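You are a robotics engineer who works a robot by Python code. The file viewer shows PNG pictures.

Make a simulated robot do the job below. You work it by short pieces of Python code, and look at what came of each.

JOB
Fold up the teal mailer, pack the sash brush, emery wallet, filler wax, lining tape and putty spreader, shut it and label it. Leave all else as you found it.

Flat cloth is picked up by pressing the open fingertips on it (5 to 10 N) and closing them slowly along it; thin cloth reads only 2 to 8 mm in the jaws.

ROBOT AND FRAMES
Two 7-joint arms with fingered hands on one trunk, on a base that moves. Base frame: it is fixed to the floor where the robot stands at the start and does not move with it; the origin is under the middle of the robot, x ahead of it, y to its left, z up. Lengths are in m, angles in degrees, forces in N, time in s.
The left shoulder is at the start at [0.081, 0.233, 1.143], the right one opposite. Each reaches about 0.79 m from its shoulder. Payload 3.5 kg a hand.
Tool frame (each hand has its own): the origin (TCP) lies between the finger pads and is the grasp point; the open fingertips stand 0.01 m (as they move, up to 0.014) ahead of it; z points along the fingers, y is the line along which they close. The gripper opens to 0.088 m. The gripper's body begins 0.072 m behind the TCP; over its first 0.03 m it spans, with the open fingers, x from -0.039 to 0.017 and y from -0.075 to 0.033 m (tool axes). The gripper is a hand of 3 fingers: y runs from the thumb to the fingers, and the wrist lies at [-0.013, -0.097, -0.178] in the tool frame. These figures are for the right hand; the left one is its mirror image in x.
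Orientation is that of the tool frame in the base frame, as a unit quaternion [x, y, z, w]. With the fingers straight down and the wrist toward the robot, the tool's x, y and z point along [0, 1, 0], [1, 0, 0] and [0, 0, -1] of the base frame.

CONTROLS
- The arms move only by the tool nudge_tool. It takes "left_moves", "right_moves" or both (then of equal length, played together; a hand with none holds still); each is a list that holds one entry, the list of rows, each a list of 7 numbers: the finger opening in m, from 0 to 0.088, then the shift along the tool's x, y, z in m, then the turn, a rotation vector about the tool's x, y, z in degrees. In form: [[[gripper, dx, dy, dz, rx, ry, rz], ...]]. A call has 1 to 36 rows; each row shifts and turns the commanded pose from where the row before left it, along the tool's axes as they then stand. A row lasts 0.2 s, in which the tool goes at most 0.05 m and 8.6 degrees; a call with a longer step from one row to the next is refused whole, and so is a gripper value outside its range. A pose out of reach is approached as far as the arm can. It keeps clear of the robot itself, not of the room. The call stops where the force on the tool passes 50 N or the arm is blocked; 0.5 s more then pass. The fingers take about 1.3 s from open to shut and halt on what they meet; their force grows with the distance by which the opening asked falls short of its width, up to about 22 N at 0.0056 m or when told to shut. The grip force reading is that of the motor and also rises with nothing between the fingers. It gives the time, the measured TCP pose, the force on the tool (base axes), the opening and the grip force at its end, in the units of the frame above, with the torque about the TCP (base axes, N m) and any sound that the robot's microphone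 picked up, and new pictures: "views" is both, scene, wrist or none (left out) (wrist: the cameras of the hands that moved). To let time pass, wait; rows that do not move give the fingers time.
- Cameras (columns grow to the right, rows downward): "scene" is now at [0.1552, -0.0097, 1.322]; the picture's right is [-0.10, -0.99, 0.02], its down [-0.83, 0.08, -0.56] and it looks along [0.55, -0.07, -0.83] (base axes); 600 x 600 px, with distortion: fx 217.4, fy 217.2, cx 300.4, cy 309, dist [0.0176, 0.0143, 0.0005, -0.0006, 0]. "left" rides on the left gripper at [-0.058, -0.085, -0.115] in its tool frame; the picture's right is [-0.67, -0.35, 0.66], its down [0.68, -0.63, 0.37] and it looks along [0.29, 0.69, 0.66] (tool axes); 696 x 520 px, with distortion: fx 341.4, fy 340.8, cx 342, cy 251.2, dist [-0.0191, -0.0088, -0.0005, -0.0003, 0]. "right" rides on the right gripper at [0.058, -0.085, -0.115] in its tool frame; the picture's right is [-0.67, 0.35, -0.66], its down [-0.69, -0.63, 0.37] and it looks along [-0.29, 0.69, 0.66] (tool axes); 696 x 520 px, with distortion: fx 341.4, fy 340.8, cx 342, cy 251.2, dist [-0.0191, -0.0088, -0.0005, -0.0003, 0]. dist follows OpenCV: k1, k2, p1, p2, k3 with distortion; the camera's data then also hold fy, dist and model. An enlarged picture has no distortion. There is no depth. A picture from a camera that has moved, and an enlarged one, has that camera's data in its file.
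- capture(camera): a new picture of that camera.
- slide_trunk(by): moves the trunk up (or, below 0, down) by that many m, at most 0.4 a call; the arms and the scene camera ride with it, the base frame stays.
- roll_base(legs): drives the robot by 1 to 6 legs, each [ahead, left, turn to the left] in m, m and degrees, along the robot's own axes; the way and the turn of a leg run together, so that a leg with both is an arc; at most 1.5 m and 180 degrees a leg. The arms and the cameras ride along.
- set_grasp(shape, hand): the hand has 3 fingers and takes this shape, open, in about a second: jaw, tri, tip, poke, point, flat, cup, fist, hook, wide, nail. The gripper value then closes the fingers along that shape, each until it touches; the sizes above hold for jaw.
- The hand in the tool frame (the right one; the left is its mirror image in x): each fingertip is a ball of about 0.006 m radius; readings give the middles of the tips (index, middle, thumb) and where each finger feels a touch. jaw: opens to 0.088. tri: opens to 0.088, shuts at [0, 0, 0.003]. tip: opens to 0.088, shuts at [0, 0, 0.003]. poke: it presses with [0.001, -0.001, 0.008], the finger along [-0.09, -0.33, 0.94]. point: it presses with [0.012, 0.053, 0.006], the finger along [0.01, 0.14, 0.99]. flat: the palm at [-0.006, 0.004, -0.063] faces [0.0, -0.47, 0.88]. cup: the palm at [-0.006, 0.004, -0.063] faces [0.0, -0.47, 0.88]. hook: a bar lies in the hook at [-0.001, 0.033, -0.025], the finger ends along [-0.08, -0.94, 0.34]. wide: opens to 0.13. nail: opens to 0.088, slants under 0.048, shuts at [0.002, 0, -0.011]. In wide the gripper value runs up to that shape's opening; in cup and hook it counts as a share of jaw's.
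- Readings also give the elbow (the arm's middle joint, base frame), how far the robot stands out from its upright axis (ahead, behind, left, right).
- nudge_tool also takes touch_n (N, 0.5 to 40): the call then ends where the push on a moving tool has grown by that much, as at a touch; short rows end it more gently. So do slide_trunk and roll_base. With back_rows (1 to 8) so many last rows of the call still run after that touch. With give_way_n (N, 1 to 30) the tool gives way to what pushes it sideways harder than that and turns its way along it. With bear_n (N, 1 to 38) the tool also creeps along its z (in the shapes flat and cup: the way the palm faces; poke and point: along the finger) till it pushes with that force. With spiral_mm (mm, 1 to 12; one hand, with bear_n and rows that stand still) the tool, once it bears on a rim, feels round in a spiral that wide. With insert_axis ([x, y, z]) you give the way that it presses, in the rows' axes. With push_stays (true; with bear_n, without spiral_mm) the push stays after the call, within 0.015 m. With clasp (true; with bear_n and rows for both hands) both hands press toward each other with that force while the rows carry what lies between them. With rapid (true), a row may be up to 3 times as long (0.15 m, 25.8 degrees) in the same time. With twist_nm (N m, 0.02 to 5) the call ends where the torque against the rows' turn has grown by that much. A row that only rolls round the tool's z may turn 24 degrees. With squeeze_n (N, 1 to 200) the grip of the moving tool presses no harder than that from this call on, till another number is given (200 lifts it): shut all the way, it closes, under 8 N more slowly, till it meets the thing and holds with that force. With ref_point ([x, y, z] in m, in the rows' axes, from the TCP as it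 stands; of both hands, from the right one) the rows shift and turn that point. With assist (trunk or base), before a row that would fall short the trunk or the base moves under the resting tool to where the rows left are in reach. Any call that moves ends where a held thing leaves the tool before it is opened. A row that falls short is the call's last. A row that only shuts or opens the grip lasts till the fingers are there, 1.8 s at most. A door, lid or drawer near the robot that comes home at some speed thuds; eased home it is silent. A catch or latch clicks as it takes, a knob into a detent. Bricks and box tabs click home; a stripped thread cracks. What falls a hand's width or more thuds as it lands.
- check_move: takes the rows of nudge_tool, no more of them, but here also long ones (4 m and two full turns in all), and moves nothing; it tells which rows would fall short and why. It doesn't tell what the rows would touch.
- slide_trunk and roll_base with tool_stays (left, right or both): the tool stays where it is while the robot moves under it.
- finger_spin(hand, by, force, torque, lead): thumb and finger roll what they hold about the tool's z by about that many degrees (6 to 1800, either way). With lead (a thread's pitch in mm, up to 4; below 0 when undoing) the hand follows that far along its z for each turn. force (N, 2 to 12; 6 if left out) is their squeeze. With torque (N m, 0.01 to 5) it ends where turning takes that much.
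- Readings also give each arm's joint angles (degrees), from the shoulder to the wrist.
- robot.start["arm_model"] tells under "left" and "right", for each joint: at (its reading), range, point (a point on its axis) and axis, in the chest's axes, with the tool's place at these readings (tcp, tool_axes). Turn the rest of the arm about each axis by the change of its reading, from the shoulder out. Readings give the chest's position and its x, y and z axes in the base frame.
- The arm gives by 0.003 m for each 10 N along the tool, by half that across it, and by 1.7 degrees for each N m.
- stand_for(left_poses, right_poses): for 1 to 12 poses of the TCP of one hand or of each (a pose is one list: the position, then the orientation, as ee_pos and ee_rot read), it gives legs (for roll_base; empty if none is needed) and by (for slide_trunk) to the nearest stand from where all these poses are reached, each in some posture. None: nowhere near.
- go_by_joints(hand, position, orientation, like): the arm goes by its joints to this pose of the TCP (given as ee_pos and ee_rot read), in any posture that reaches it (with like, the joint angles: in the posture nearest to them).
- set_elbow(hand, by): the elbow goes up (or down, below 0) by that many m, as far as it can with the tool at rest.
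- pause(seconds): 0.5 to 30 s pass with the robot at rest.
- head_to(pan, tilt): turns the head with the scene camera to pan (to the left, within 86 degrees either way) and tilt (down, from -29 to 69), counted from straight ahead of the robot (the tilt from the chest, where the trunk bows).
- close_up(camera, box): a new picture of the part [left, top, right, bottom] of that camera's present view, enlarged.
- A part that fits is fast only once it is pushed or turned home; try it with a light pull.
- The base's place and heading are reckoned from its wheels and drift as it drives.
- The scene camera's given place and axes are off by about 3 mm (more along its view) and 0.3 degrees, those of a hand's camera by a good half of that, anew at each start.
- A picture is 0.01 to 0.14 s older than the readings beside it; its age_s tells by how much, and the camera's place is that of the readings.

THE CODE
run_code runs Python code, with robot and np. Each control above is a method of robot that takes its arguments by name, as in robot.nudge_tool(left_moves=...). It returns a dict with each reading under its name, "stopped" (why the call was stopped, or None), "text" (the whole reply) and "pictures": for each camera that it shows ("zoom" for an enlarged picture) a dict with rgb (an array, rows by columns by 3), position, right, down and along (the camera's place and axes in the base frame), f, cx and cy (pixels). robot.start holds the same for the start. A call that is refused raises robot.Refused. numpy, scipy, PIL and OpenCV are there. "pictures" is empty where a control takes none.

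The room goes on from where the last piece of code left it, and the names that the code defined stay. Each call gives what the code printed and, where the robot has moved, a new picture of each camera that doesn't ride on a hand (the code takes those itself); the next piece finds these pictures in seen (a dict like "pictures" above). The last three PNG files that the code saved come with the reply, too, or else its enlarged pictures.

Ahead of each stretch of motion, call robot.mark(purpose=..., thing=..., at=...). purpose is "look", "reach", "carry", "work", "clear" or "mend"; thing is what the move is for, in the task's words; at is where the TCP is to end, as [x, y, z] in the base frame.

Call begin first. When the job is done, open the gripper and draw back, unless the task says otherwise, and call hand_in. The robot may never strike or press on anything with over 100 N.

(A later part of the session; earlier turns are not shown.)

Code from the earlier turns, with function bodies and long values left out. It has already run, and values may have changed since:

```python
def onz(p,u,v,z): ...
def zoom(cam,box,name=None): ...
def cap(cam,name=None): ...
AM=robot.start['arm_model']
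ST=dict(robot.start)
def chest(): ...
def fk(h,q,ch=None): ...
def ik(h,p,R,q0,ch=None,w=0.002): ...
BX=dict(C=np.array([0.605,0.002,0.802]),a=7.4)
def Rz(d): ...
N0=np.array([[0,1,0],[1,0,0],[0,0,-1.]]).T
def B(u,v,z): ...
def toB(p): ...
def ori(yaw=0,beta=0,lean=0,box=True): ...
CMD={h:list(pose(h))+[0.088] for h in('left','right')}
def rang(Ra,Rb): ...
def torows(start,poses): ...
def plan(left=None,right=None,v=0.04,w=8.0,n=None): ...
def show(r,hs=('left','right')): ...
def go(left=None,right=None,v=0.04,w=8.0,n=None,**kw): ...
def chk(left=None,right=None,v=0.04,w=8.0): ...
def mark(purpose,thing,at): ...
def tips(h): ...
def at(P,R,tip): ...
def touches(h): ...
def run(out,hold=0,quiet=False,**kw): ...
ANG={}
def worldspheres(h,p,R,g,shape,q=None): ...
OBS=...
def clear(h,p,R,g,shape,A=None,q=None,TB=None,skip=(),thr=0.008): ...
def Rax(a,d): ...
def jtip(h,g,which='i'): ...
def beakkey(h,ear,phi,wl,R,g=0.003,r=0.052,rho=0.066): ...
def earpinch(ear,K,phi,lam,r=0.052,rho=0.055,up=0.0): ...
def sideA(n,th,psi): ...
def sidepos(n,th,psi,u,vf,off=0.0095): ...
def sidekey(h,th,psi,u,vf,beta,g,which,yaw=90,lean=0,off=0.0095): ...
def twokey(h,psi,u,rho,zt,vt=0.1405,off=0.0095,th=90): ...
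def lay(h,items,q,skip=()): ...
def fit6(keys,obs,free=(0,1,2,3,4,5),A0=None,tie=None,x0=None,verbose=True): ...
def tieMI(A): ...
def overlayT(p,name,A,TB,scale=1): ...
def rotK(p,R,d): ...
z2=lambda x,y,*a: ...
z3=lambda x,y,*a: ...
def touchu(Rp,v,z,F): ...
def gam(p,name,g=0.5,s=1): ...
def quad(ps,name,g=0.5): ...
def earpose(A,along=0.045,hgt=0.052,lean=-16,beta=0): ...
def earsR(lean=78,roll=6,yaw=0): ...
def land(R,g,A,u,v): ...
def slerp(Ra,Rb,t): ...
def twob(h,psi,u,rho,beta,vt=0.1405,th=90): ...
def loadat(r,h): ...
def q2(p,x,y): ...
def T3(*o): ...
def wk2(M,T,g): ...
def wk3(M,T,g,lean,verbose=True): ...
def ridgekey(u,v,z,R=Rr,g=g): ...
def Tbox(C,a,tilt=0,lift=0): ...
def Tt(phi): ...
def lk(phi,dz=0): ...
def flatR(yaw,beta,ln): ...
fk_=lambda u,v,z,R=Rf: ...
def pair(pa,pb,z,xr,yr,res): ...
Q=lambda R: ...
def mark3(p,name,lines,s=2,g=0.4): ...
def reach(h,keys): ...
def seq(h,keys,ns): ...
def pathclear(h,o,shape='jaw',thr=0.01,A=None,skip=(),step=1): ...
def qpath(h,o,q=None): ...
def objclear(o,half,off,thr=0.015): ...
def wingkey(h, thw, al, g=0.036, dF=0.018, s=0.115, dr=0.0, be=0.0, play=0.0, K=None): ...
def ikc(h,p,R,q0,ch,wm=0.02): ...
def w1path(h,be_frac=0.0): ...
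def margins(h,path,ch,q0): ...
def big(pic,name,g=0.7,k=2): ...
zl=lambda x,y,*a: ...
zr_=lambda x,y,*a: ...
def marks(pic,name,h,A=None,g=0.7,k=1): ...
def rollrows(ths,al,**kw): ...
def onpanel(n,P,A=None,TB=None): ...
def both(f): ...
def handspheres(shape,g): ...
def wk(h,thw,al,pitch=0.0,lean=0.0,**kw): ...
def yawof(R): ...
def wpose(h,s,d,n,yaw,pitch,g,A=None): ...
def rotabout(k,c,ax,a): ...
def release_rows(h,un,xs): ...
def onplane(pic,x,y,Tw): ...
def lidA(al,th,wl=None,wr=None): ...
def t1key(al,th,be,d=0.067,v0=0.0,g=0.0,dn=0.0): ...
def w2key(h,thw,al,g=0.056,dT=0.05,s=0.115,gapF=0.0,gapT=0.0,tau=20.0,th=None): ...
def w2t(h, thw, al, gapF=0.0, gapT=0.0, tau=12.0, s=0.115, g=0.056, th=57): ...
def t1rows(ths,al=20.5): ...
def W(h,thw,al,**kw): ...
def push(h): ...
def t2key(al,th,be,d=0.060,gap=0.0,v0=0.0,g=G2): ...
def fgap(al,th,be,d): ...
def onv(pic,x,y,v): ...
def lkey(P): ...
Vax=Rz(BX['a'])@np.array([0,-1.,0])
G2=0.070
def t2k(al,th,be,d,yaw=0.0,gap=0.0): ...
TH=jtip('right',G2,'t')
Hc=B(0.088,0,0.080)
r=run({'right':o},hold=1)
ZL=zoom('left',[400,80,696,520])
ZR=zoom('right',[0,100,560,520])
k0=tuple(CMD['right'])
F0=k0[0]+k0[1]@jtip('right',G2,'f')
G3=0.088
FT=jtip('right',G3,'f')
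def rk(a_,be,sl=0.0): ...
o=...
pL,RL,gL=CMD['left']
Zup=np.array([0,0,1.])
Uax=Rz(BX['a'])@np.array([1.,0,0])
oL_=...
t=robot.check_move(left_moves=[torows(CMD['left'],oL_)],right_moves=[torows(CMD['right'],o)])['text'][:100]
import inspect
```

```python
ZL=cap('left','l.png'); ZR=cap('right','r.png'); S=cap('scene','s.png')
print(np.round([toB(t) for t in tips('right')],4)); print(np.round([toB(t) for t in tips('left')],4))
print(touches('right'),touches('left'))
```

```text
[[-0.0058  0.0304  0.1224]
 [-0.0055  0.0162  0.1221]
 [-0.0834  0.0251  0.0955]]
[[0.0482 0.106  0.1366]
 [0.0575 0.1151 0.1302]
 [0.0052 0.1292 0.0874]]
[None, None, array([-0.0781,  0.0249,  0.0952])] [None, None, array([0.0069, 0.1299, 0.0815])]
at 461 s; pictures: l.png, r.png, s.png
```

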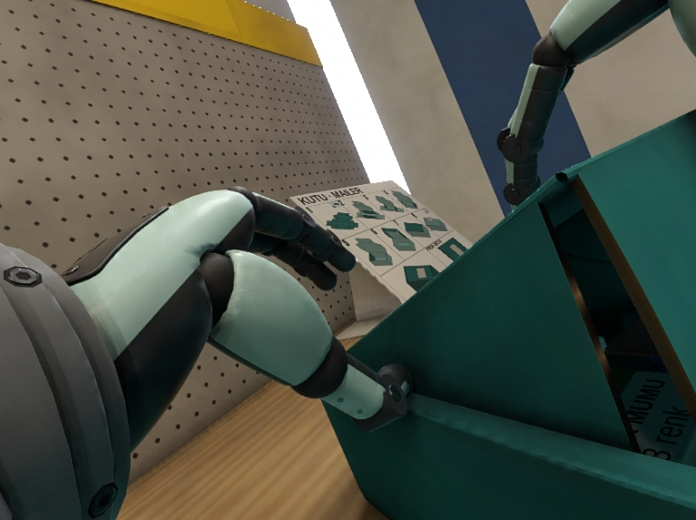

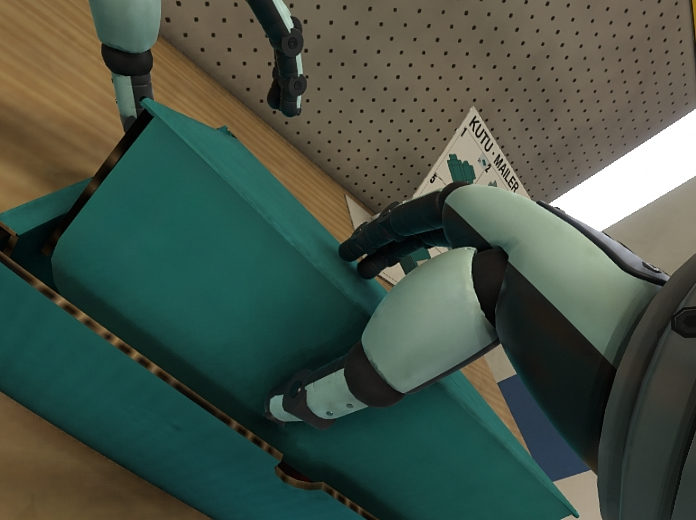

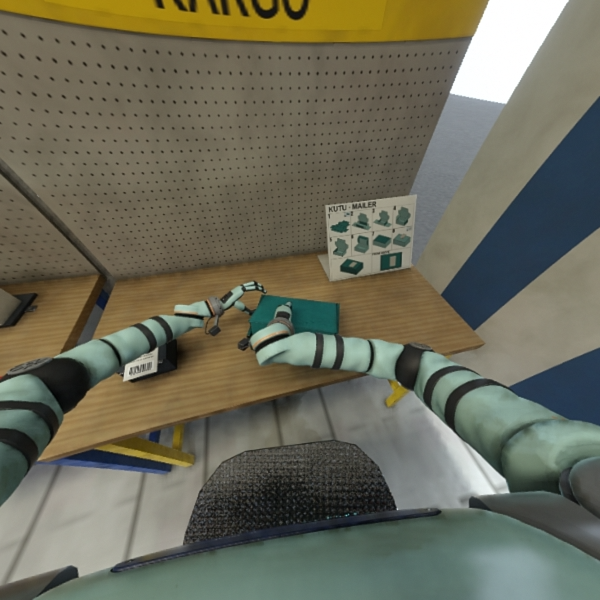

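```python
mark('work','teal mailer lid',o[-1][0])
r=run({'left':oL_,'right':o})
print(np.round([toB(t) for t in tips('right')],4)); print(touches('right'),touches('left'))
ZL=cap('left','l.png'); ZR=cap('right','r.png'); Z2=zoom('scene',[210,250,380,420],'z.png')
```

```text
left err mm [-1.7 -0.6 -0.4] cmd-target [-0.9 -0.4 -0. ] deg 0.3
  right err mm [-0.6  0.1  2.2] cmd-target [-0.3  0.2 -0.8] deg 0.19
t 463.3 stopped: None
  left pos [0.7054, 0.1187, 0.9608] box [-0.0178  0.2005  0.1578] F [ 0.2  0.8 -0.3] gap 0.0536 gf 0.0 q [50.0, 55.4, -67.8, 73.2, 1.2, 46.2, 63.9] elb [0.464, 0.4663, 1.1231]
  right pos [0.5837, -0.0155, 0.8826] box [-0.0636  0.0253  0.0796] F [0.8 0.1 4.6] gap 0.0861 gf 0.0 q [47.1, 14.3, -71.8, 96.7, 27.3, -123.2, 135.5] elb [0.3253, -0.2227, 1.0181]
  > right_touch: [[0.0047, 0.0463, 0.0061], [-0.0097, 0.0492, 0.0083], -]
  > left joints allow a turn about the tool's z of: [60.0, -190.0]
  > right joints allow a turn about the tool's z of: [40.0, -200.0]
[[-0.0174  0.0303  0.0961]
 [-0.016   0.0166  0.0956]
 [-0.1092  0.0258  0.0591]]
[array([-0.0186,  0.03  ,  0.0922]), array([-0.0151,  0.0156,  0.0913]), None] []
at 463 s; pictures: scene, l.png, r.png, z.png
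```

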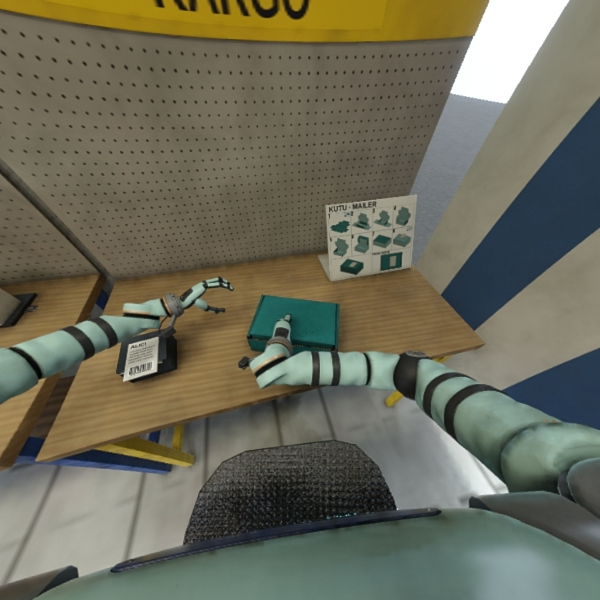

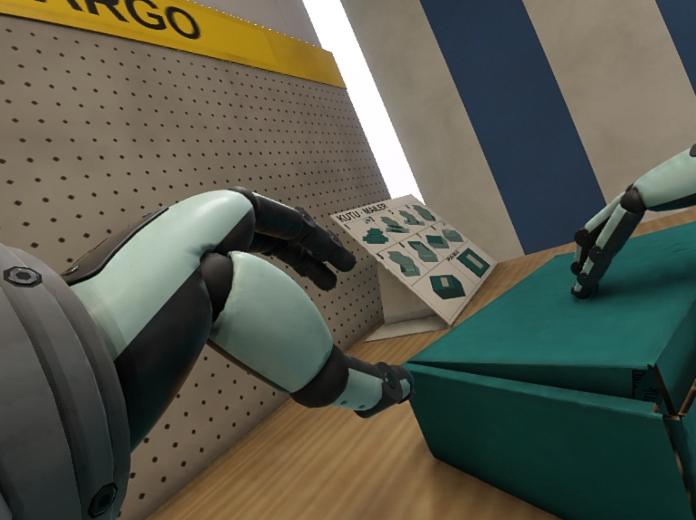

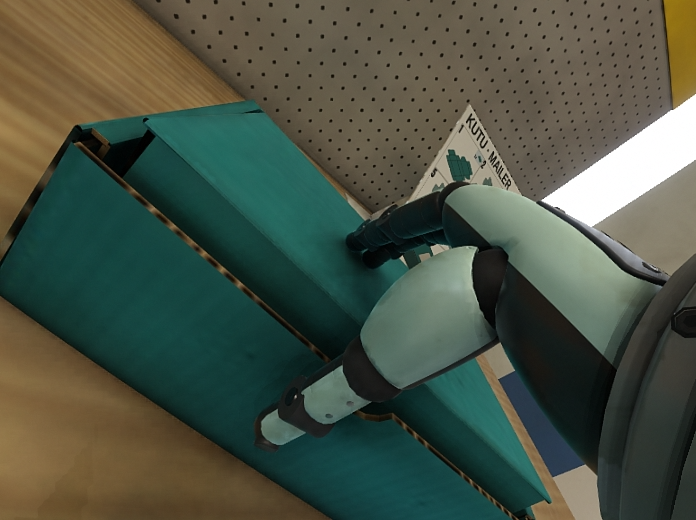

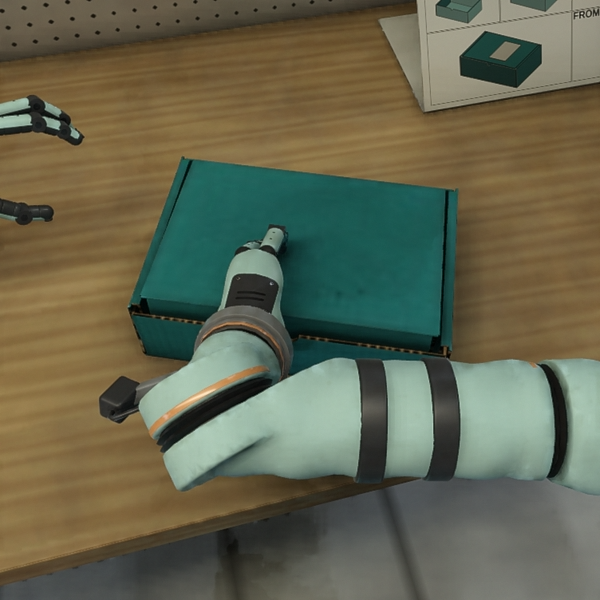

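```python
for a_ in (17,19,21,23,25):
    p,R,g=rk(a_,24,0.004); print(a_,np.round(toB(p),4),np.round(toB(p+R@FT),4))
print(np.round(toB(CMD['right'][0]),4), rang(CMD['right'][1],ori(0,24)))
```

```text
17 [-0.0627  0.0252  0.0766] [-0.0164  0.0232  0.0944]
19 [-0.0631  0.0252  0.0729] [-0.0169  0.0232  0.0908]
21 [-0.0634  0.0252  0.0692] [-0.0172  0.0232  0.0871]
23 [-0.0636  0.0252  0.0656] [-0.0174  0.0232  0.0834]
25 [-0.0637  0.0252  0.0619] [-0.0174  0.0232  0.0797]
[-0.0633  0.0254  0.0766] 0.999999999999998
at 463 s; pictures: none, as the robot has not moved
```

```python
o=[rk(a_,24,0.004) for a_ in (19,21,22.5,24,25)]
mark('work','teal mailer lid',o[-1][0])
r=run({'right':o},touch_n=8)
print(np.round([toB(t) for t in tips('right')],4)); print(touches('right'),touches('left'))
ZL=cap('left','l.png'); ZR=cap('right','r.png'); Z2=zoom('scene',[210,250,380,420],'z.png')
```

```text
right err mm [-0.6  0.1  3.8] cmd-target [-0.1  0.2 -0.2] deg 0.63
t 464.8 stopped: None
  right pos [0.5831, -0.0152, 0.8687] box [-0.0643  0.0253  0.0657] F [-1.  -0.1  8.7] gap 0.0857 gf 0.0 q [46.7, 13.7, -73.8, 94.3, 24.4, -121.2, 136.6] elb [0.321, -0.2196, 1.0178]
  > right_touch: [[0.0053, 0.0451, 0.0072], [-0.0087, 0.0505, 0.0093], -]
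  > right joints allow a turn about the tool's z of: [40.0, -210.0]
[[-0.0211  0.0299  0.0819]
 [-0.0178  0.0162  0.0844]
 [-0.1093  0.0257  0.0441]]
[array([-0.0203,  0.0306,  0.0779]), array([-0.0145,  0.0166,  0.0783]), None] []
at 465 s; pictures: scene, l.png, r.png, z.png
```

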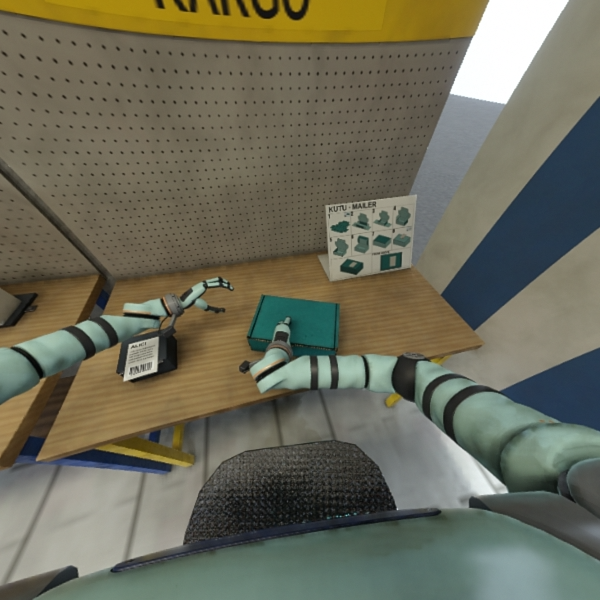

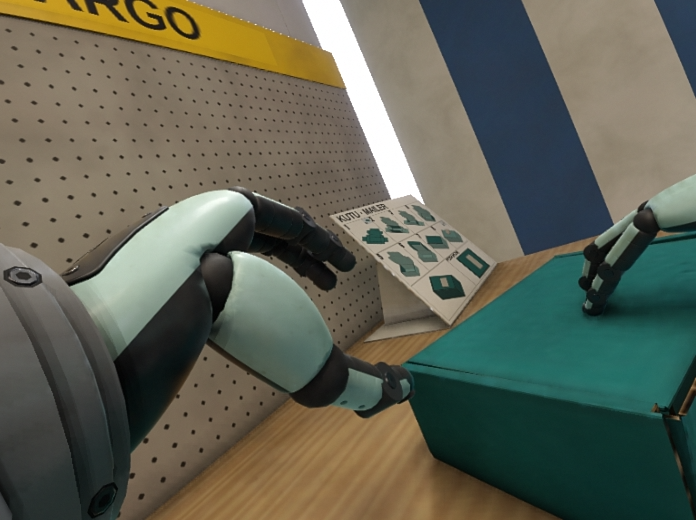

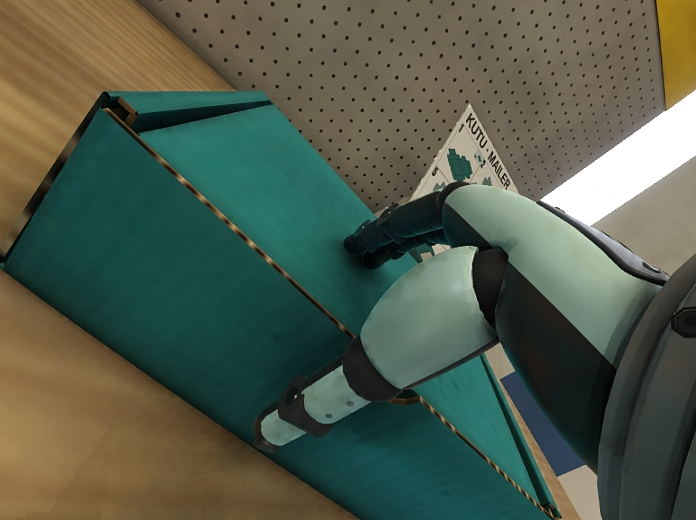

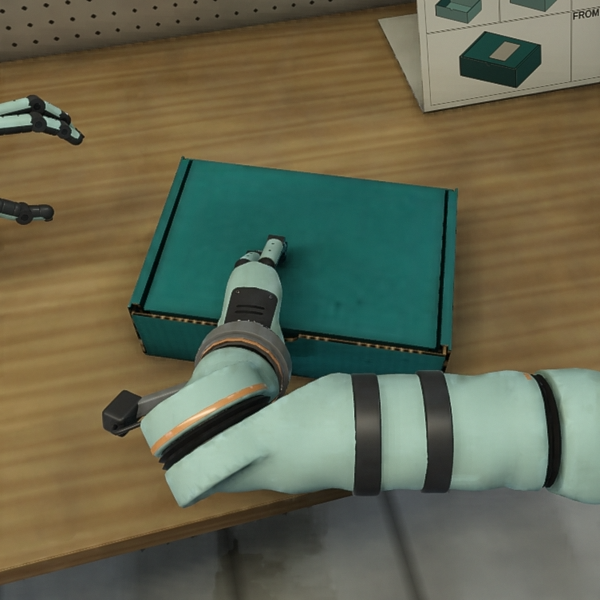

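```python
ZD=zoom('scene',[100,310,200,410],'zd.png')
ZC=zoom('scene',[320,190,420,290],'zc.png')
print({k:ZD[k] for k in ZD if k!='rgb'})
```

```text
{'position': array([0.2314, 0.0561, 1.4329]), 'right': array([-0.319 , -0.9477,  0.0076]), 'down': array([-0.7305,  0.2407, -0.639 ]), 'along': array([ 0.6038, -0.2094, -0.7691]), 'f': 1317.0, 'cx': 1192.7, 'cy': -5.5, 'age_s': 0.03}
at 465 s; pictures: zd.png, zc.png
```

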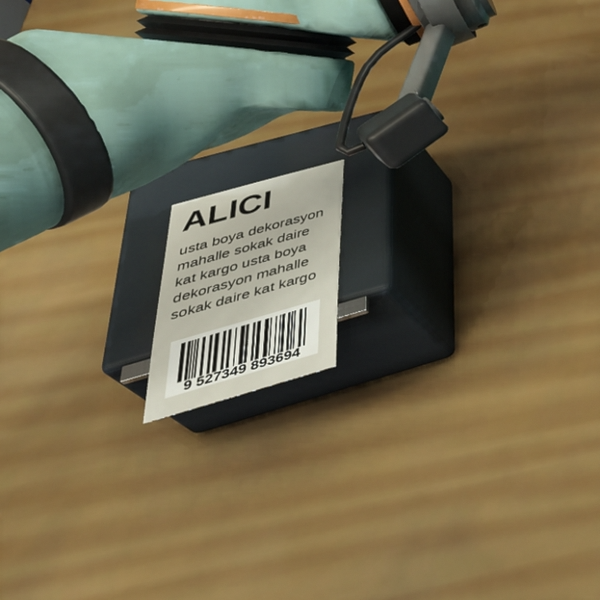

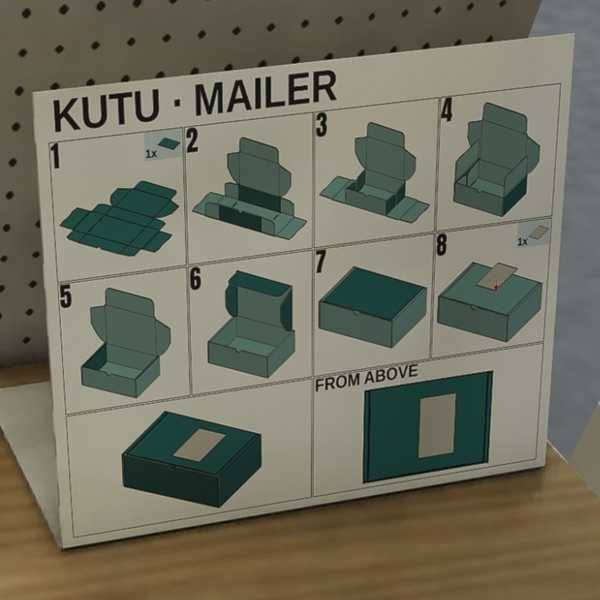

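```python
print(OBS); print(ANG)
big(ZD,'zd.png',0.8,2)
```

```text
{'disp': ([0.615, 0.312, 0.8], [0.728, 0.43, 0.874]), 'peg': ([1.05, -1, 0.8], [1.2, 1, 2]), 'table': ([0.475, -0.65, 0.75], [1.1, 0.6, 0.8]), 'label': ([0.58, 0.33, 0.865], [0.7, 0.415, 0.885]), 'card0': ([np.float64(0.817), -0.42, np.float64(0.8)], [1.02, -0.283, np.float64(0.8400000000000001)]), 'cardb0': ([np.float64(0.7899999999999999), -0.7, np.float64(0.8)], [1.02, -0.42, np.float64(0.8400000000000001)]), 'card1': ([np.float64(0.84), -0.42, np.float64(0.8400000000000001)], [1.02, -0.283, np.float64(0.8800000000000001)]), 'cardb1': ([np.float64(0.813), -0.7, np.float64(0.8400000000000001)], [1.02, -0.42, np.float64(0.8800000000000001)]), 'card2': ([np.float64(0.863), -0.42, np.float64(0.8800000000000001)], [1.02, -0.283, np.float64(0.9200000000000002)]), 'cardb2': ([np.float64(0.836), -0.7, np.float64(0.8800000000000001)], [1.02, -0.42, np.float64(0.9200000000000002)]), 'card3': ([np.float64(0.886), -0.42, np.float64(0.9200000000000002)], [1.02, -0.283, np.float64(0.9600000000000002)]), 'cardb3': ([np.float64(0.859), -0.7, np.float64(0.9200000000000002)], [1.02, -0.42, np.float64(0.9600000000000002)]), 'card4': ([np.float64(0.909), -0.42, np.float64(0.9600000000000002)], [1.02, -0.283, np.float64(1.0000000000000002)]), 'cardb4': ([np.float64(0.882), -0.7, np.float64(0.9600000000000002)], [1.02, -0.42, np.float64(1.0000000000000002)]), 'card5': ([np.float64(0.932), -0.42, np.float64(1.0000000000000002)], [1.02, -0.283, np.float64(1.0400000000000003)]), 'cardb5': ([np.float64(0.905), -0.7, np.float64(1.0000000000000002)], [1.02, -0.42, np.float64(1.0400000000000003)]), 'card6': ([np.float64(0.9550000000000001), -0.42, np.float64(1.0400000000000003)], [1.02, -0.283, np.float64(1.0800000000000003)]),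 'cardb6': ([np.float64(0.928), -0.7, np.float64(1.0400000000000003)], [1.02, -0.42, np.float64(1.0800000000000003)])}
{'F': 89.5, 'FL': 90.0, 'FR': 90, 'K': 89.0, 'lid': 71.0, 'WL': 93, 'WR': 90, 'KL': 90.0, 'KR': 90, 'tuck': 102, 'OL': 90, 'ML': 90, 'IL': 90, 'MR': 90, 'OR': 90, 'IR': 90}
at 465 s; pictures: zd.png
```

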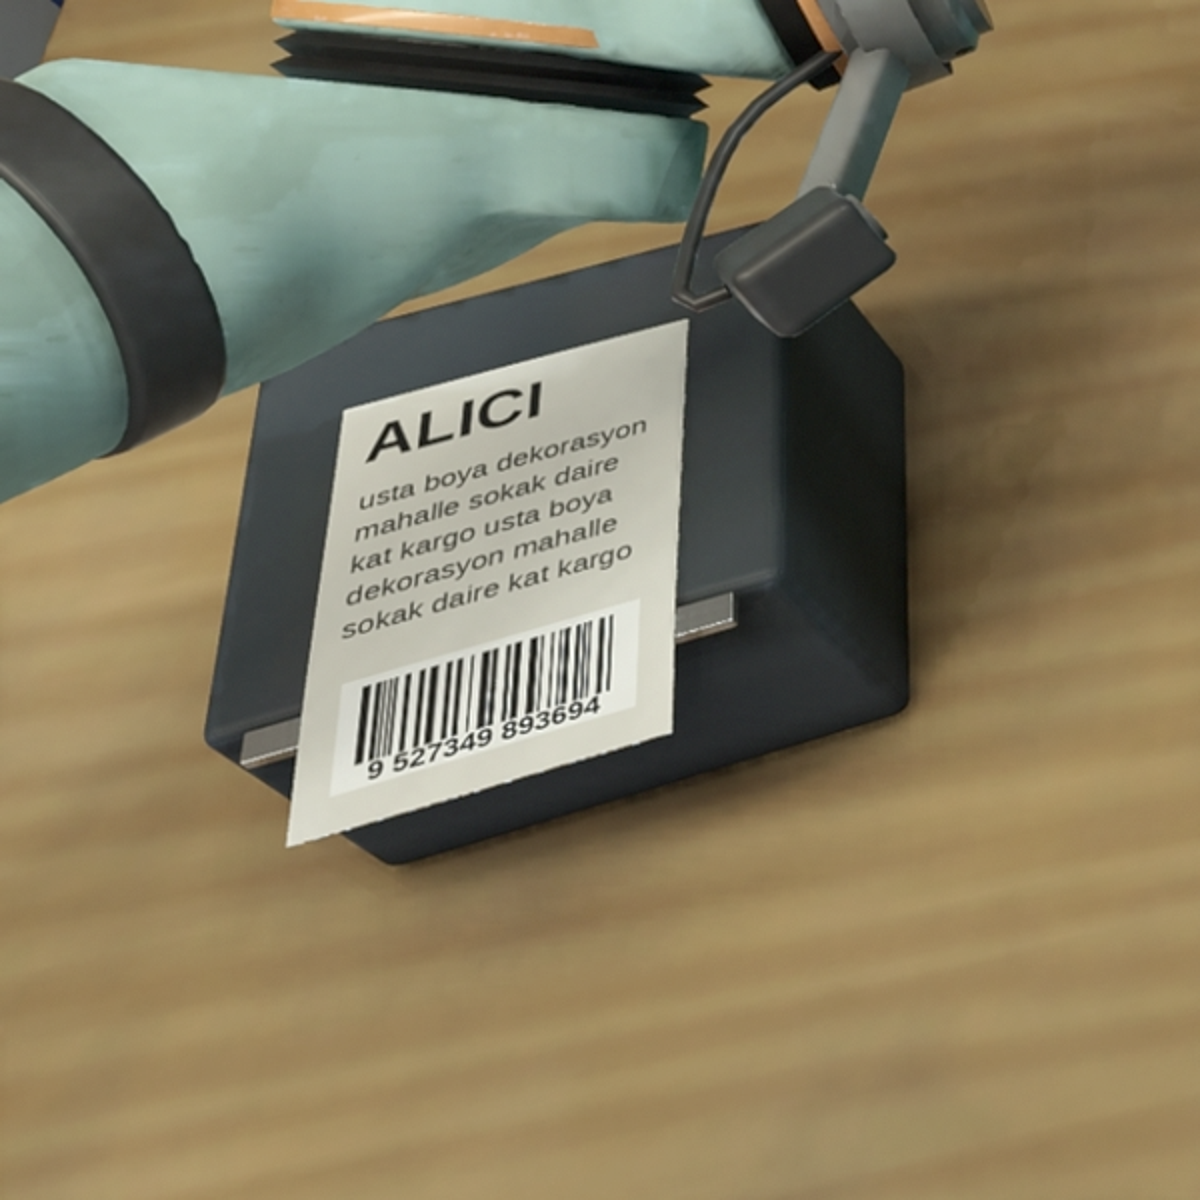

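```python
LC={'TL':(343,409),'TR':(689,319),'BR':(672,733),'BL':(286,848)}
for z in (0.868,0.872,0.876):
    P={k:onz(ZD,x/2-0.25,y/2-0.25,z) for k,(x,y) in LC.items()}
    print(z,{k:v[:2].round(4).tolist() for k,v in P.items()},[round(float(np.linalg.norm(P[a]-P[b])),4) for a,b in(('TL','TR'),('TR','BR'),('BR','BL'),('BL','TL'))])
for nm,(x,y),z in (('stripL',(242,764),0.871),('stripR',(737,622),0.871),('stripLb',(244,732),0.871),('stripRb',(733,592),0.871),('botL',(395,865),0.8),('botR',(907,708),0.8),('topL',(207,740),0.868),('topR',(780,582),0.868),('botRb',(903,365),0.8)):
    print(nm,onz(ZD,x/2,y/2,z).round(4))
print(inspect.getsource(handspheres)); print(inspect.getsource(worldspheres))
print(AM['left']['range'])
for g in (0.0,0.02,0.04):
    S=handspheres('jaw',g); print(g)
    for k,(P,r) in S.items(): print('  ',k,P[[0,-1]].round(3).tolist(),np.round(r[[0,-1]],3))
```

```text
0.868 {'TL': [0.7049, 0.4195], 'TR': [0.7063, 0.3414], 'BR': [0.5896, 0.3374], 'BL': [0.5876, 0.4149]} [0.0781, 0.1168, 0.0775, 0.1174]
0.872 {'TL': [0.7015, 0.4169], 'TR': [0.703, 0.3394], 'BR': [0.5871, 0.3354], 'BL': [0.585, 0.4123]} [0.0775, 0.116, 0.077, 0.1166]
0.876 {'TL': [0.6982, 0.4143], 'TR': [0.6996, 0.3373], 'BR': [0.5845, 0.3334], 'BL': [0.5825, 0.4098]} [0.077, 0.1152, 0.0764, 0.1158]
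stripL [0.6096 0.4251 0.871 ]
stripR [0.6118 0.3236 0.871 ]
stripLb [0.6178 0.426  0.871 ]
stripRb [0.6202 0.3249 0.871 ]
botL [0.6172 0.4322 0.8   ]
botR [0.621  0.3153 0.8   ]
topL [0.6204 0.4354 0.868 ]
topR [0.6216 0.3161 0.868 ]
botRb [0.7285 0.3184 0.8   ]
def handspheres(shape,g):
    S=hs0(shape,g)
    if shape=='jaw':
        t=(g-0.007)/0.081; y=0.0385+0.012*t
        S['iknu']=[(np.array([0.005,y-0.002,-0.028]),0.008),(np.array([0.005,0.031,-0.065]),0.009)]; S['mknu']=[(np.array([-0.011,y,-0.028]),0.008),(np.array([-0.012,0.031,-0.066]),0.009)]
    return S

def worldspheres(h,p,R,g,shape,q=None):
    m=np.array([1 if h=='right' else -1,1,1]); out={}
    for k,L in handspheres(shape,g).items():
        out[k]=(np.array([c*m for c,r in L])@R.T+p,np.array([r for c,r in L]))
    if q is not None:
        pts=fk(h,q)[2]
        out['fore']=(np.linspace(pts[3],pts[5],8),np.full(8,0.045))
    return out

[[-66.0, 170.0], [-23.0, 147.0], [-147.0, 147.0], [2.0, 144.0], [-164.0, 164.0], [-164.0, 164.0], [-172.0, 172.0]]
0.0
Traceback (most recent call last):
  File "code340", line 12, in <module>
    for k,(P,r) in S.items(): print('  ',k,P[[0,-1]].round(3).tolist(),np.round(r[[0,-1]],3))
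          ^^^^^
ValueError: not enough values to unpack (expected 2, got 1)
at 465 s; pictures: none, as the robot has not moved
```

```python
for g in (0.0,0.02,0.04):
    S=handspheres('jaw',g); print(g)
    for k,L in S.items(): print('  ',k,[(c.round(3).tolist(),round(r,3)) for c,r in (L[0],L[-1])])
print(N0)
def hor(yaw,pitch,up):
    # tool z along heading yaw, pitched down; up=True: fingers on top
    z=np.array([np.cos(np.radians(pitch)),0,-np.sin(np.radians(pitch))]); y=np.array([np.sin(np.radians(pitch)),0,np.cos(np.radians(pitch))])*(1 if up else -1)
    return Rz(yaw)@np.stack([np.cross(y,z),y,z],1)
LY=1.5
Pg=np.array([0.600,0.3745,0.873])
ch=chest(); rng=np.random.default_rng(0); rg=np.array(AM['left']['range'])
print('now',ST['left_joint angles'])
for up,pg in ((False,0),(True,25)):
  for nm,p,R in (('grasp',Pg,hor(LY,pg,up)),('place',B(-0.036,-0.02,0.124),hor(BX['a'],25+pg,up))):
    sols=[]
    for i in range(40):
        q,e=ikc('left',p,R,rng.uniform(rg[:,0],rg[:,1]),ch)
        if e<0.001 and not any(np.abs(q-s).max()<15 for s in sols): sols.append(q)
    print(up,nm); 
    for s in sols: print('   ',s.round(),'elb',fk('left',s)[2][3].round(3))
```

```text
0.0
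   itip [([0.005, 0.007, 0.003], 0.006), ([0.005, 0.007, 0.003], 0.006)]
   imid [([0.005, 0.015, -0.008], np.float64(0.008)), ([0.005, 0.023, -0.026], np.float64(0.008))]
   iprox [([0.005, 0.024, -0.036], np.float64(0.008)), ([0.005, 0.026, -0.065], np.float64(0.009))]
   mtip [([-0.009, 0.008, 0.004], 0.006), ([-0.009, 0.008, 0.004], 0.006)]
   mmid [([-0.01, 0.016, -0.008], np.float64(0.008)), ([-0.011, 0.026, -0.027], np.float64(0.008))]
   mprox [([-0.011, 0.027, -0.037], np.float64(0.008)), ([-0.012, 0.027, -0.067], np.float64(0.009))]
   ttip [([0.0, -0.006, 0.002], 0.007), ([0.0, -0.006, 0.002], 0.007)]
   tmid [([0.0, -0.017, -0.014], np.float64(0.008)), ([0.0, -0.026, -0.04], np.float64(0.01))]
   tprox [([0.001, -0.026, -0.049], np.float64(0.011)), ([0.003, -0.024, -0.076], np.float64(0.014))]
   palm [([0.002, 0.02, -0.073], np.float64(0.014)), ([-0.02, -0.03, -0.1], np.float64(0.02))]
   flange [([0.014, -0.05, -0.116], 0.014), ([0.009, -0.063, -0.106], 0.014)]
   wrist [([-0.013, -0.072, -0.145], 0.04), ([-0.013, -0.097, -0.178], 0.054)]
   cam [([0.062, -0.097, -0.124], 0.021), ([0.05, -0.09, -0.122], np.float64(0.009))]
   iknu [([0.005, 0.035, -0.028], 0.008), ([0.005, 0.031, -0.065], 0.009)]
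   mknu [([-0.011, 0.037, -0.028], 0.008), ([-0.012, 0.031, -0.066], 0.009)]
0.02
   itip [([0.005, 0.017, 0.003], 0.006), ([0.005, 0.017, 0.003], 0.006)]
   imid [([0.005, 0.023, -0.008], np.float64(0.008)), ([0.005, 0.028, -0.026], np.float64(0.008))]
   iprox [([0.005, 0.027, -0.036], np.float64(0.008)), ([0.005, 0.026, -0.065], np.float64(0.009))]
   mtip [([-0.009, 0.018, 0.004], 0.006), ([-0.009, 0.018, 0.004], 0.006)]
   mmid [([-0.01, 0.024, -0.008], np.float64(0.008)), ([-0.011, 0.031, -0.027], np.float64(0.008))]
   mprox [([-0.011, 0.03, -0.037], np.float64(0.008)), ([-0.012, 0.027, -0.067], np.float64(0.009))]
   ttip [([0.0, -0.016, 0.002], 0.007), ([0.0, -0.016, 0.002], 0.007)]
   tmid [([0.0, -0.023, -0.014], np.float64(0.008)), ([0.0, -0.029, -0.04], np.float64(0.01))]
   tprox [([0.001, -0.028, -0.049], np.float64(0.011)), ([0.003, -0.024, -0.076], np.float64(0.014))]
   palm [([0.002, 0.02, -0.073], np.float64(0.014)), ([-0.02, -0.03, -0.1], np.float64(0.02))]
   flange [([0.014, -0.05, -0.116], 0.014), ([0.009, -0.063, -0.106], 0.014)]
   wrist [([-0.013, -0.072, -0.145], 0.04), ([-0.013, -0.097, -0.178], 0.054)]
   cam [([0.062, -0.097, -0.124], 0.021), ([0.05, -0.09, -0.122], np.float64(0.009))]
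   iknu [([0.005, 0.038, -0.028], 0.008), ([0.005, 0.031, -0.065], 0.009)]
   mknu [([-0.011, 0.04, -0.028], 0.008), ([-0.012, 0.031, -0.066], 0.009)]
0.04
   itip [([0.005, 0.026, 0.003], 0.006), ([0.005, 0.026, 0.003], 0.006)]
   imid [([0.005, 0.03, -0.009], np.float64(0.008)), ([0.005, 0.032, -0.027], np.float64(0.008))]
   iprox [([0.005, 0.031, -0.037], np.float64(0.008)), ([0.005, 0.026, -0.065], np.float64(0.009))]
   mtip [([-0.009, 0.027, 0.004], 0.006), ([-0.009, 0.027, 0.004], 0.006)]
   mmid [([-0.01, 0.031, -0.009], np.float64(0.008)), ([-0.011, 0.035, -0.028], np.float64(0.008))]
   mprox [([-0.011, 0.033, -0.038], np.float64(0.008)), ([-0.012, 0.027, -0.067], np.float64(0.009))]
   ttip [([0.0, -0.026, 0.002], 0.007), ([0.0, -0.026, 0.002], 0.007)]
   tmid [([0.0, -0.03, -0.015], np.float64(0.008)), ([0.0, -0.031, -0.041], np.float64(0.01))]
   tprox [([0.001, -0.03, -0.05], np.float64(0.011)), ([0.003, -0.024, -0.076], np.float64(0.014))]
   palm [([0.002, 0.02, -0.073], np.float64(0.014)), ([-0.02, -0.03, -0.1], np.float64(0.02))]
   flange [([0.014, -0.05, -0.116], 0.014), ([0.009, -0.063, -0.106], 0.014)]
   wrist [([-0.013, -0.072, -0.145], 0.04), ([-0.013, -0.097, -0.178], 0.054)]
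   cam [([0.062, -0.097, -0.124], 0.021), ([0.05, -0.09, -0.122], np.float64(0.009))]
   iknu [([0.005, 0.041, -0.028], 0.008), ([0.005, 0.031, -0.065], 0.009)]
   mknu [([-0.011, 0.043, -0.028], 0.008), ([-0.012, 0.031, -0.066], 0.009)]
[[ 0.  1.  0.]
 [ 1.  0.  0.]
 [ 0.  0. -1.]]
now [50.1, 55.2, -67.9, 72.6, 1.0, 46.6, 63.9]
False grasp
    [ 39.  78. -92. 123. 140.  77. 101.] elb [0.385 0.561 1.169]
    [ -9. -17.  27. 122.  29. -63. 171.] elb [0.158 0.251 0.935]
    [ 23.  77. -73. 123.   3. -73. -47.] elb [0.352 0.573 1.145]
    [ 81. -22. 147. 122.  42. -91.  95.] elb [0.421 0.109 1.114]
    [-10.  57. -27. 122.   5. -63. -87.] elb [0.236 0.561 1.049]
False place
    [ 103.   16. -113.   95. -136.   59.   88.] elb [0.511 0.194 1.273]
    [ 35.  -5. -38.  94. 141. 118.  -5.] elb [0.364 0.216 0.979]
    [ 86.  21. -95.  95.  73. -78. -67.] elb [0.522 0.237 1.199]
    [  58.   15.  -64.   95.   63. -105.  -81.] elb [0.475 0.262 1.066]
True grasp
    [  46.   63. -118.  102.   -0. -141. -158.] elb [0.422 0.511 1.116]
    [-20.   5.  10. 101.   1.  26.  -5.] elb [0.122 0.366 0.94 ]
    [ -13.  -14.   31.  101.  140.  -35. -124.] elb [0.143 0.272 0.934]
    [  59.  -21.  139.  101.  109. -118.  -81.] elb [0.388 0.152 1.032]
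    [-14.  44. -27. 101. -81. -63. 152.] elb [0.195 0.524 1.006]
    [ -20.    6.   10.  100. -164.  -27. -172.] elb [0.122 0.369 0.941]
    [-21.  22.  -5. 101.  43.  37. -41.] elb [0.135 0.442 0.961]
    [  7.  63. -64. 102.  72.  98. -75.] elb [0.302 0.558 1.067]
    [ -6.  55. -43. 101.  70.  80. -69.] elb [0.245 0.55  1.036]
True place
    [ 23.   7. -50. 101. -23. -63.  75.] elb [0.333 0.296 0.947]
    [ 37.  17. -64. 102. -13. -77.  97.] elb [0.407 0.316 0.988]
    [  52.   23.  -80.  102.  127.   88. -114.] elb [0.465 0.311 1.045]
at 465 s; pictures: none, as the robot has not moved
```

```python
ANG.update(lid=90,tuck=90)
Rg=hor(LY,0,False)
Ppre=np.array([0.555,0.3735,0.885])
q0=np.array(ST['left_joint angles'])
for seed in ([23,77,-73,123,3,-73,-47],[10,68,-55,123,3,-68,-62],[30,70,-85,123,3,-80,-40]):
    q1,e1,e2=ik('left',Ppre,Rg,np.array(seed,float),w=0.05)
    q1,e1,e2=ik('left',Ppre,Rg,q1)
    print('q1',q1.round(),round(e1,4),round(e2,2),'elb',fk('left',q1)[2][3].round(3))
    for s in np.linspace(0,1,11):
        q=q0+(q1-q0)*s; p,R,pts=fk('left',q)
        print('  ',round(s,1),p.round(3),'wrist',pts[5].round(3),clear('left',p,R,0.056,'jaw',q=q,thr=0.04)[:3])
# right hand lift-off
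p0=toB(CMD['right'][0])
kR=[(B(p0[0]-0.004,p0[1],p0[2]+0.025),ori(0,24),0.088),(B(p0[0]+0.0,p0[1]-0.01,p0[2]+0.065),ori(8,22),0.085),(B(-0.02,-0.05,0.16),ori(35,20),0.05),(B(0.02,-0.13,0.165),ori(60,20),0.02)]
oR=plan(right=kR,v=0.03)['right']; print(len(oR)); pathclear('right',oR,thr=0.012)
print(robot.check_move(right_moves=[torows(CMD['right'],oR)])['text'])
```

```text
q1 [ 18.  80. -73. 131.   0. -80. -43.] 0.0 0.0 elb [0.334 0.584 1.152]
   0.0 [0.703 0.121 0.963] wrist [0.675 0.319 0.995] []
   0.1 [0.697 0.139 0.916] wrist [0.649 0.325 0.982] []
   0.2 [0.689 0.164 0.876] wrist [0.622 0.33  0.972] [(33.0, 'wrist', 'label')]
   0.3 [0.678 0.194 0.845] wrist [0.593 0.334 0.964] [(19.3, 'cam', 'label'), (24.8, 'ttip', 'table'), (24.8, 'wrist', 'label')]
   0.4 [0.666 0.226 0.824] wrist [0.563 0.339 0.958] [(11.0, 'flange', 'disp'), (11.7, 'ttip', 'table'), (13.2, 'flange', 'label')]
   0.5 [0.651 0.258 0.813] wrist [0.532 0.343 0.955] [(-2.7, 'itip', 'table'), (-2.6, 'flange', 'label'), (4.4, 'imid', 'table')]
   0.6 [0.635 0.29  0.812] wrist [0.501 0.347 0.954] [(-8.0, 'tmid', 'disp'), (-7.5, 'imid', 'table'), (-6.7, 'ttip', 'disp')]
   0.7 [0.616 0.317 0.82 ] wrist [0.47  0.35  0.957] [(-8.0, 'iknu', 'table'), (-7.5, 'imid', 'table'), (-6.7, 'ttip', 'disp')]
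   0.8 [0.597 0.341 0.836] wrist [0.438 0.353 0.962] [(-8.0, 'tmid', 'label'), (-5.5, 'ttip', 'label'), (-4.8, 'iknu', 'table')]
   0.9 [0.576 0.36  0.858] wrist [0.407 0.355 0.97 ] [(-1.3, 'ttip', 'label'), (9.3, 'iknu', 'table'), (10.7, 'tmid', 'label')]
   1.0 [0.555 0.374 0.885] wrist [0.378 0.356 0.982] [(19.5, 'mtip', 'label'), (20.1, 'itip', 'label'), (30.7, 'imid', 'label')]
q1 [  1.  75. -53. 131.  -0. -75. -56.] 0.0 0.0 elb [0.291 0.59  1.124]
   0.0 [0.703 0.121 0.963] wrist [0.675 0.319 0.995] []
   0.1 [0.697 0.139 0.917] wrist [0.647 0.326 0.979] [(39.7, 'wrist', 'label')]
   0.2 [0.689 0.163 0.878] wrist [0.618 0.332 0.966] [(26.9, 'wrist', 'label'), (35.8, 'fore', 'label'), (37.9, 'wrist', 'disp')]
   0.3 [0.678 0.191 0.848] wrist [0.588 0.337 0.956] [(17.7, 'wrist', 'label'), (22.0, 'cam', 'label'), (23.1, 'flange', 'disp')]
   0.4 [0.666 0.223 0.827] wrist [0.557 0.342 0.951] [(8.8, 'wrist', 'label'), (9.7, 'flange', 'disp'), (11.9, 'flange', 'label')]
   0.5 [0.651 0.254 0.817] wrist [0.526 0.346 0.948] [(-4.6, 'flange', 'label'), (2.7, 'itip', 'table'), (9.5, 'imid', 'table')]
   0.6 [0.635 0.285 0.816] wrist [0.496 0.35  0.949] [(-8.0, 'tmid', 'disp'), (-6.7, 'ttip', 'disp'), (-6.5, 'itip', 'table')]
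   0.7 [0.616 0.313 0.823] wrist [0.465 0.352 0.953] [(-6.7, 'ttip', 'disp'), (-6.5, 'itip', 'table'), (-5.7, 'imid', 'table')]
   0.8 [0.597 0.338 0.838] wrist [0.435 0.354 0.96 ] [(-8.0, 'tmid', 'label'), (-6.7, 'ttip', 'label'), (-2.4, 'iknu', 'table')]
   0.9 [0.576 0.358 0.859] wrist [0.406 0.356 0.969] [(-0.1, 'ttip', 'label'), (10.4, 'iknu', 'table'), (11.6, 'tmid', 'label')]
   1.0 [0.555 0.373 0.885] wrist [0.378 0.356 0.982] [(19.5, 'mtip', 'label'), (20.1, 'itip', 'label'), (30.7, 'imid', 'label')]
q1 [ 28.  81. -85. 131.   1. -83. -37.] 0.0 0.0 elb [0.355 0.577 1.164]
   0.0 [0.703 0.121 0.963] wrist [0.675 0.319 0.995] []
   0.1 [0.697 0.138 0.915] wrist [0.651 0.323 0.984] []
   0.2 [0.688 0.162 0.875] wrist [0.624 0.327 0.975] [(35.9, 'wrist', 'label')]
   0.3 [0.678 0.192 0.844] wrist [0.596 0.33  0.967] [(20.2, 'cam', 'label'), (24.2, 'ttip', 'table'), (28.0, 'wrist', 'label')]
   0.4 [0.665 0.224 0.822] wrist [0.566 0.335 0.961] [(10.9, 'ttip', 'table'), (12.8, 'flange', 'disp'), (14.6, 'itip', 'table')]
   0.5 [0.651 0.257 0.811] wrist [0.535 0.339 0.957] [(-5.4, 'itip', 'table'), (0.3, 'flange', 'label'), (1.7, 'imid', 'table')]
   0.6 [0.634 0.289 0.81 ] wrist [0.504 0.343 0.956] [(-8.0, 'tmid', 'disp'), (-7.5, 'imid', 'table'), (-6.7, 'ttip', 'disp')]
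   0.7 [0.616 0.317 0.819] wrist [0.472 0.347 0.958] [(-8.0, 'iknu', 'table'), (-7.8, 'imid', 'table'), (-6.7, 'ttip', 'disp')]
   0.8 [0.597 0.341 0.835] wrist [0.44  0.35  0.963] [(-8.0, 'tmid', 'label'), (-6.0, 'iknu', 'table'), (-4.6, 'ttip', 'label')]
   0.9 [0.576 0.36  0.857] wrist [0.408 0.354 0.971] [(-1.9, 'ttip', 'label'), (8.7, 'iknu', 'table'), (10.3, 'tmid', 'label')]
   1.0 [0.555 0.373 0.885] wrist [0.378 0.356 0.982] [(19.5, 'mtip', 'label'), (20.1, 'itip', 'label'), (30.7, 'imid', 'label')]
9
right q end [ 74.  72. -94. 109.  27. -10.  65.]
every row is in reach
right fingertips at the last pose, as now bent (base frame): [[0.62, -0.164, 0.981], [0.631, -0.174, 0.982], [0.546, -0.217, 0.95]]
at 465 s; pictures: scene
```

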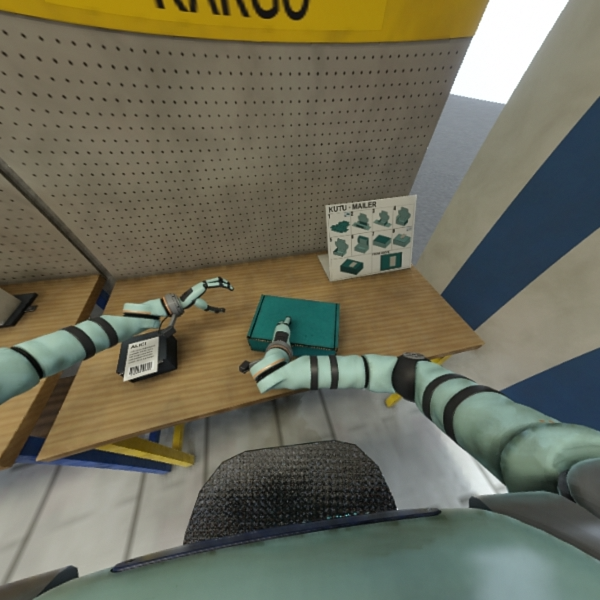

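```python
Ppre=np.array([0.540,0.373,0.915]); Rpre=hor(LY,5,False)
q1,e1,e2=ik('left',Ppre,Rpre,np.array([18,80,-73,131,0,-80,-43.])); print(q1.round(),e1)
for s0,dz,dx in ((0.25,0.13,-0.03),(0.3,0.14,-0.03),(0.3,0.15,-0.06)):
    qm=q0+(q1-q0)*s0; pm,Rm,_=fk('left',qm); pm=pm+[dx,0,dz]
    oL=plan(left=[(pm,Rm,0.035)],n=9)['left']
    Qs,em=qpath('left',oL); qa=Qs[-1]
    print(s0,dz,pm.round(3),qa.round(),round(em,4),'rot',round(rang(Rm,CMD['left'][1])))
    for s in np.linspace(0,1,9):
        q=qa+(q1-qa)*s; p,R,pts=fk('left',q)
        print('  ',round(s,2),p.round(3),'wrist',pts[5].round(3),clear('left',p,R,0.035,'jaw',q=q,thr=0.05)[:3])
```

```text
[ 20.  86. -72. 140.  10. -81. -46.] 5.43572316012894e-08
0.25 0.13 [0.654 0.178 1.005] [ 56.  81. -74. 113.  -4.   4.  63.] 0.0 rot 43
   0.0 [0.654 0.178 1.005] wrist [0.577 0.334 1.109] []
   0.12 [0.653 0.203 0.974] wrist [0.554 0.337 1.089] []
   0.25 [0.648 0.231 0.949] wrist [0.529 0.341 1.072] []
   0.38 [0.638 0.259 0.93 ] wrist [0.504 0.344 1.057] []
   0.5 [0.624 0.288 0.918] wrist [0.478 0.347 1.045] [(38.6, 'ttip', 'label'), (44.9, 'ttip', 'disp'), (45.1, 'tmid', 'label')]
   0.62 [0.606 0.314 0.911] wrist [0.451 0.35  1.036] [(17.6, 'itip', 'disp'), (25.5, 'itip', 'label'), (26.2, 'imid', 'disp')]
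   0.75 [0.586 0.338 0.909] wrist [0.424 0.352 1.03 ] [(-4.4, 'itip', 'label'), (1.3, 'imid', 'label'), (8.9, 'mtip', 'label')]
   0.88 [0.563 0.357 0.91 ] wrist [0.398 0.354 1.027] [(7.7, 'mtip', 'label'), (10.1, 'itip', 'label'), (18.9, 'mmid', 'label')]
   1.0 [0.54  0.373 0.915] wrist [0.372 0.356 1.027] [(32.1, 'mtip', 'label'), (33.5, 'itip', 'label'), (43.8, 'mmid', 'label')]
0.3 0.14 [0.648 0.193 1.003] [ 62.  84. -81. 117.  -6.  -2.  62.] 0.0 rot 52
   0.0 [0.648 0.193 1.003] wrist [0.562 0.336 1.118] []
   0.12 [0.647 0.215 0.976] wrist [0.541 0.339 1.097] []
   0.25 [0.643 0.241 0.955] wrist [0.518 0.342 1.079] []
   0.38 [0.634 0.267 0.938] wrist [0.495 0.345 1.064] []
   0.5 [0.62  0.292 0.926] wrist [0.471 0.348 1.051] [(45.9, 'ttip', 'label'), (47.0, 'itip', 'disp')]
   0.62 [0.604 0.317 0.918] wrist [0.446 0.35  1.041] [(22.4, 'itip', 'disp'), (24.6, 'itip', 'label'), (28.7, 'imid', 'label')]
   0.75 [0.584 0.339 0.914] wrist [0.421 0.353 1.034] [(-0.1, 'itip', 'label'), (2.5, 'imid', 'label'), (11.1, 'mtip', 'label')]
   0.88 [0.563 0.357 0.914] wrist [0.396 0.354 1.029] [(9.3, 'mtip', 'label'), (10.9, 'itip', 'label'), (19.7, 'mmid', 'label')]
   1.0 [0.54  0.373 0.915] wrist [0.372 0.356 1.027] [(32.1, 'mtip', 'label'), (33.5, 'itip', 'label'), (43.8, 'mmid', 'label')]
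0.3 0.15 [0.618 0.193 1.013] [ 60.  88. -80. 125.  -3.  -6.  61.] 0.0 rot 52
   0.0 [0.618 0.193 1.013] wrist [0.532 0.336 1.128] []
   0.12 [0.621 0.216 0.987] wrist [0.515 0.339 1.108] []
   0.25 [0.62  0.241 0.965] wrist [0.497 0.342 1.09 ] []
   0.38 [0.615 0.267 0.948] wrist [0.477 0.344 1.075] []
   0.5 [0.606 0.292 0.934] wrist [0.457 0.347 1.061] []
   0.62 [0.593 0.316 0.925] wrist [0.436 0.35  1.049] [(28.4, 'itip', 'label'), (32.2, 'imid', 'label'), (33.4, 'itip', 'disp')]
   0.75 [0.578 0.338 0.92 ] wrist [0.415 0.352 1.04 ] [(5.3, 'itip', 'label'), (10.6, 'imid', 'label'), (15.3, 'mtip', 'label')]
   0.88 [0.56  0.357 0.916] wrist [0.393 0.354 1.032] [(13.4, 'mtip', 'label'), (14.8, 'itip', 'label'), (23.5, 'mmid', 'label')]
   1.0 [0.54  0.373 0.915] wrist [0.372 0.356 1.027] [(32.1, 'mtip', 'label'), (33.5, 'itip', 'label'), (43.8, 'mmid', 'label')]
at 465 s; pictures: none, as the robot has not moved
```

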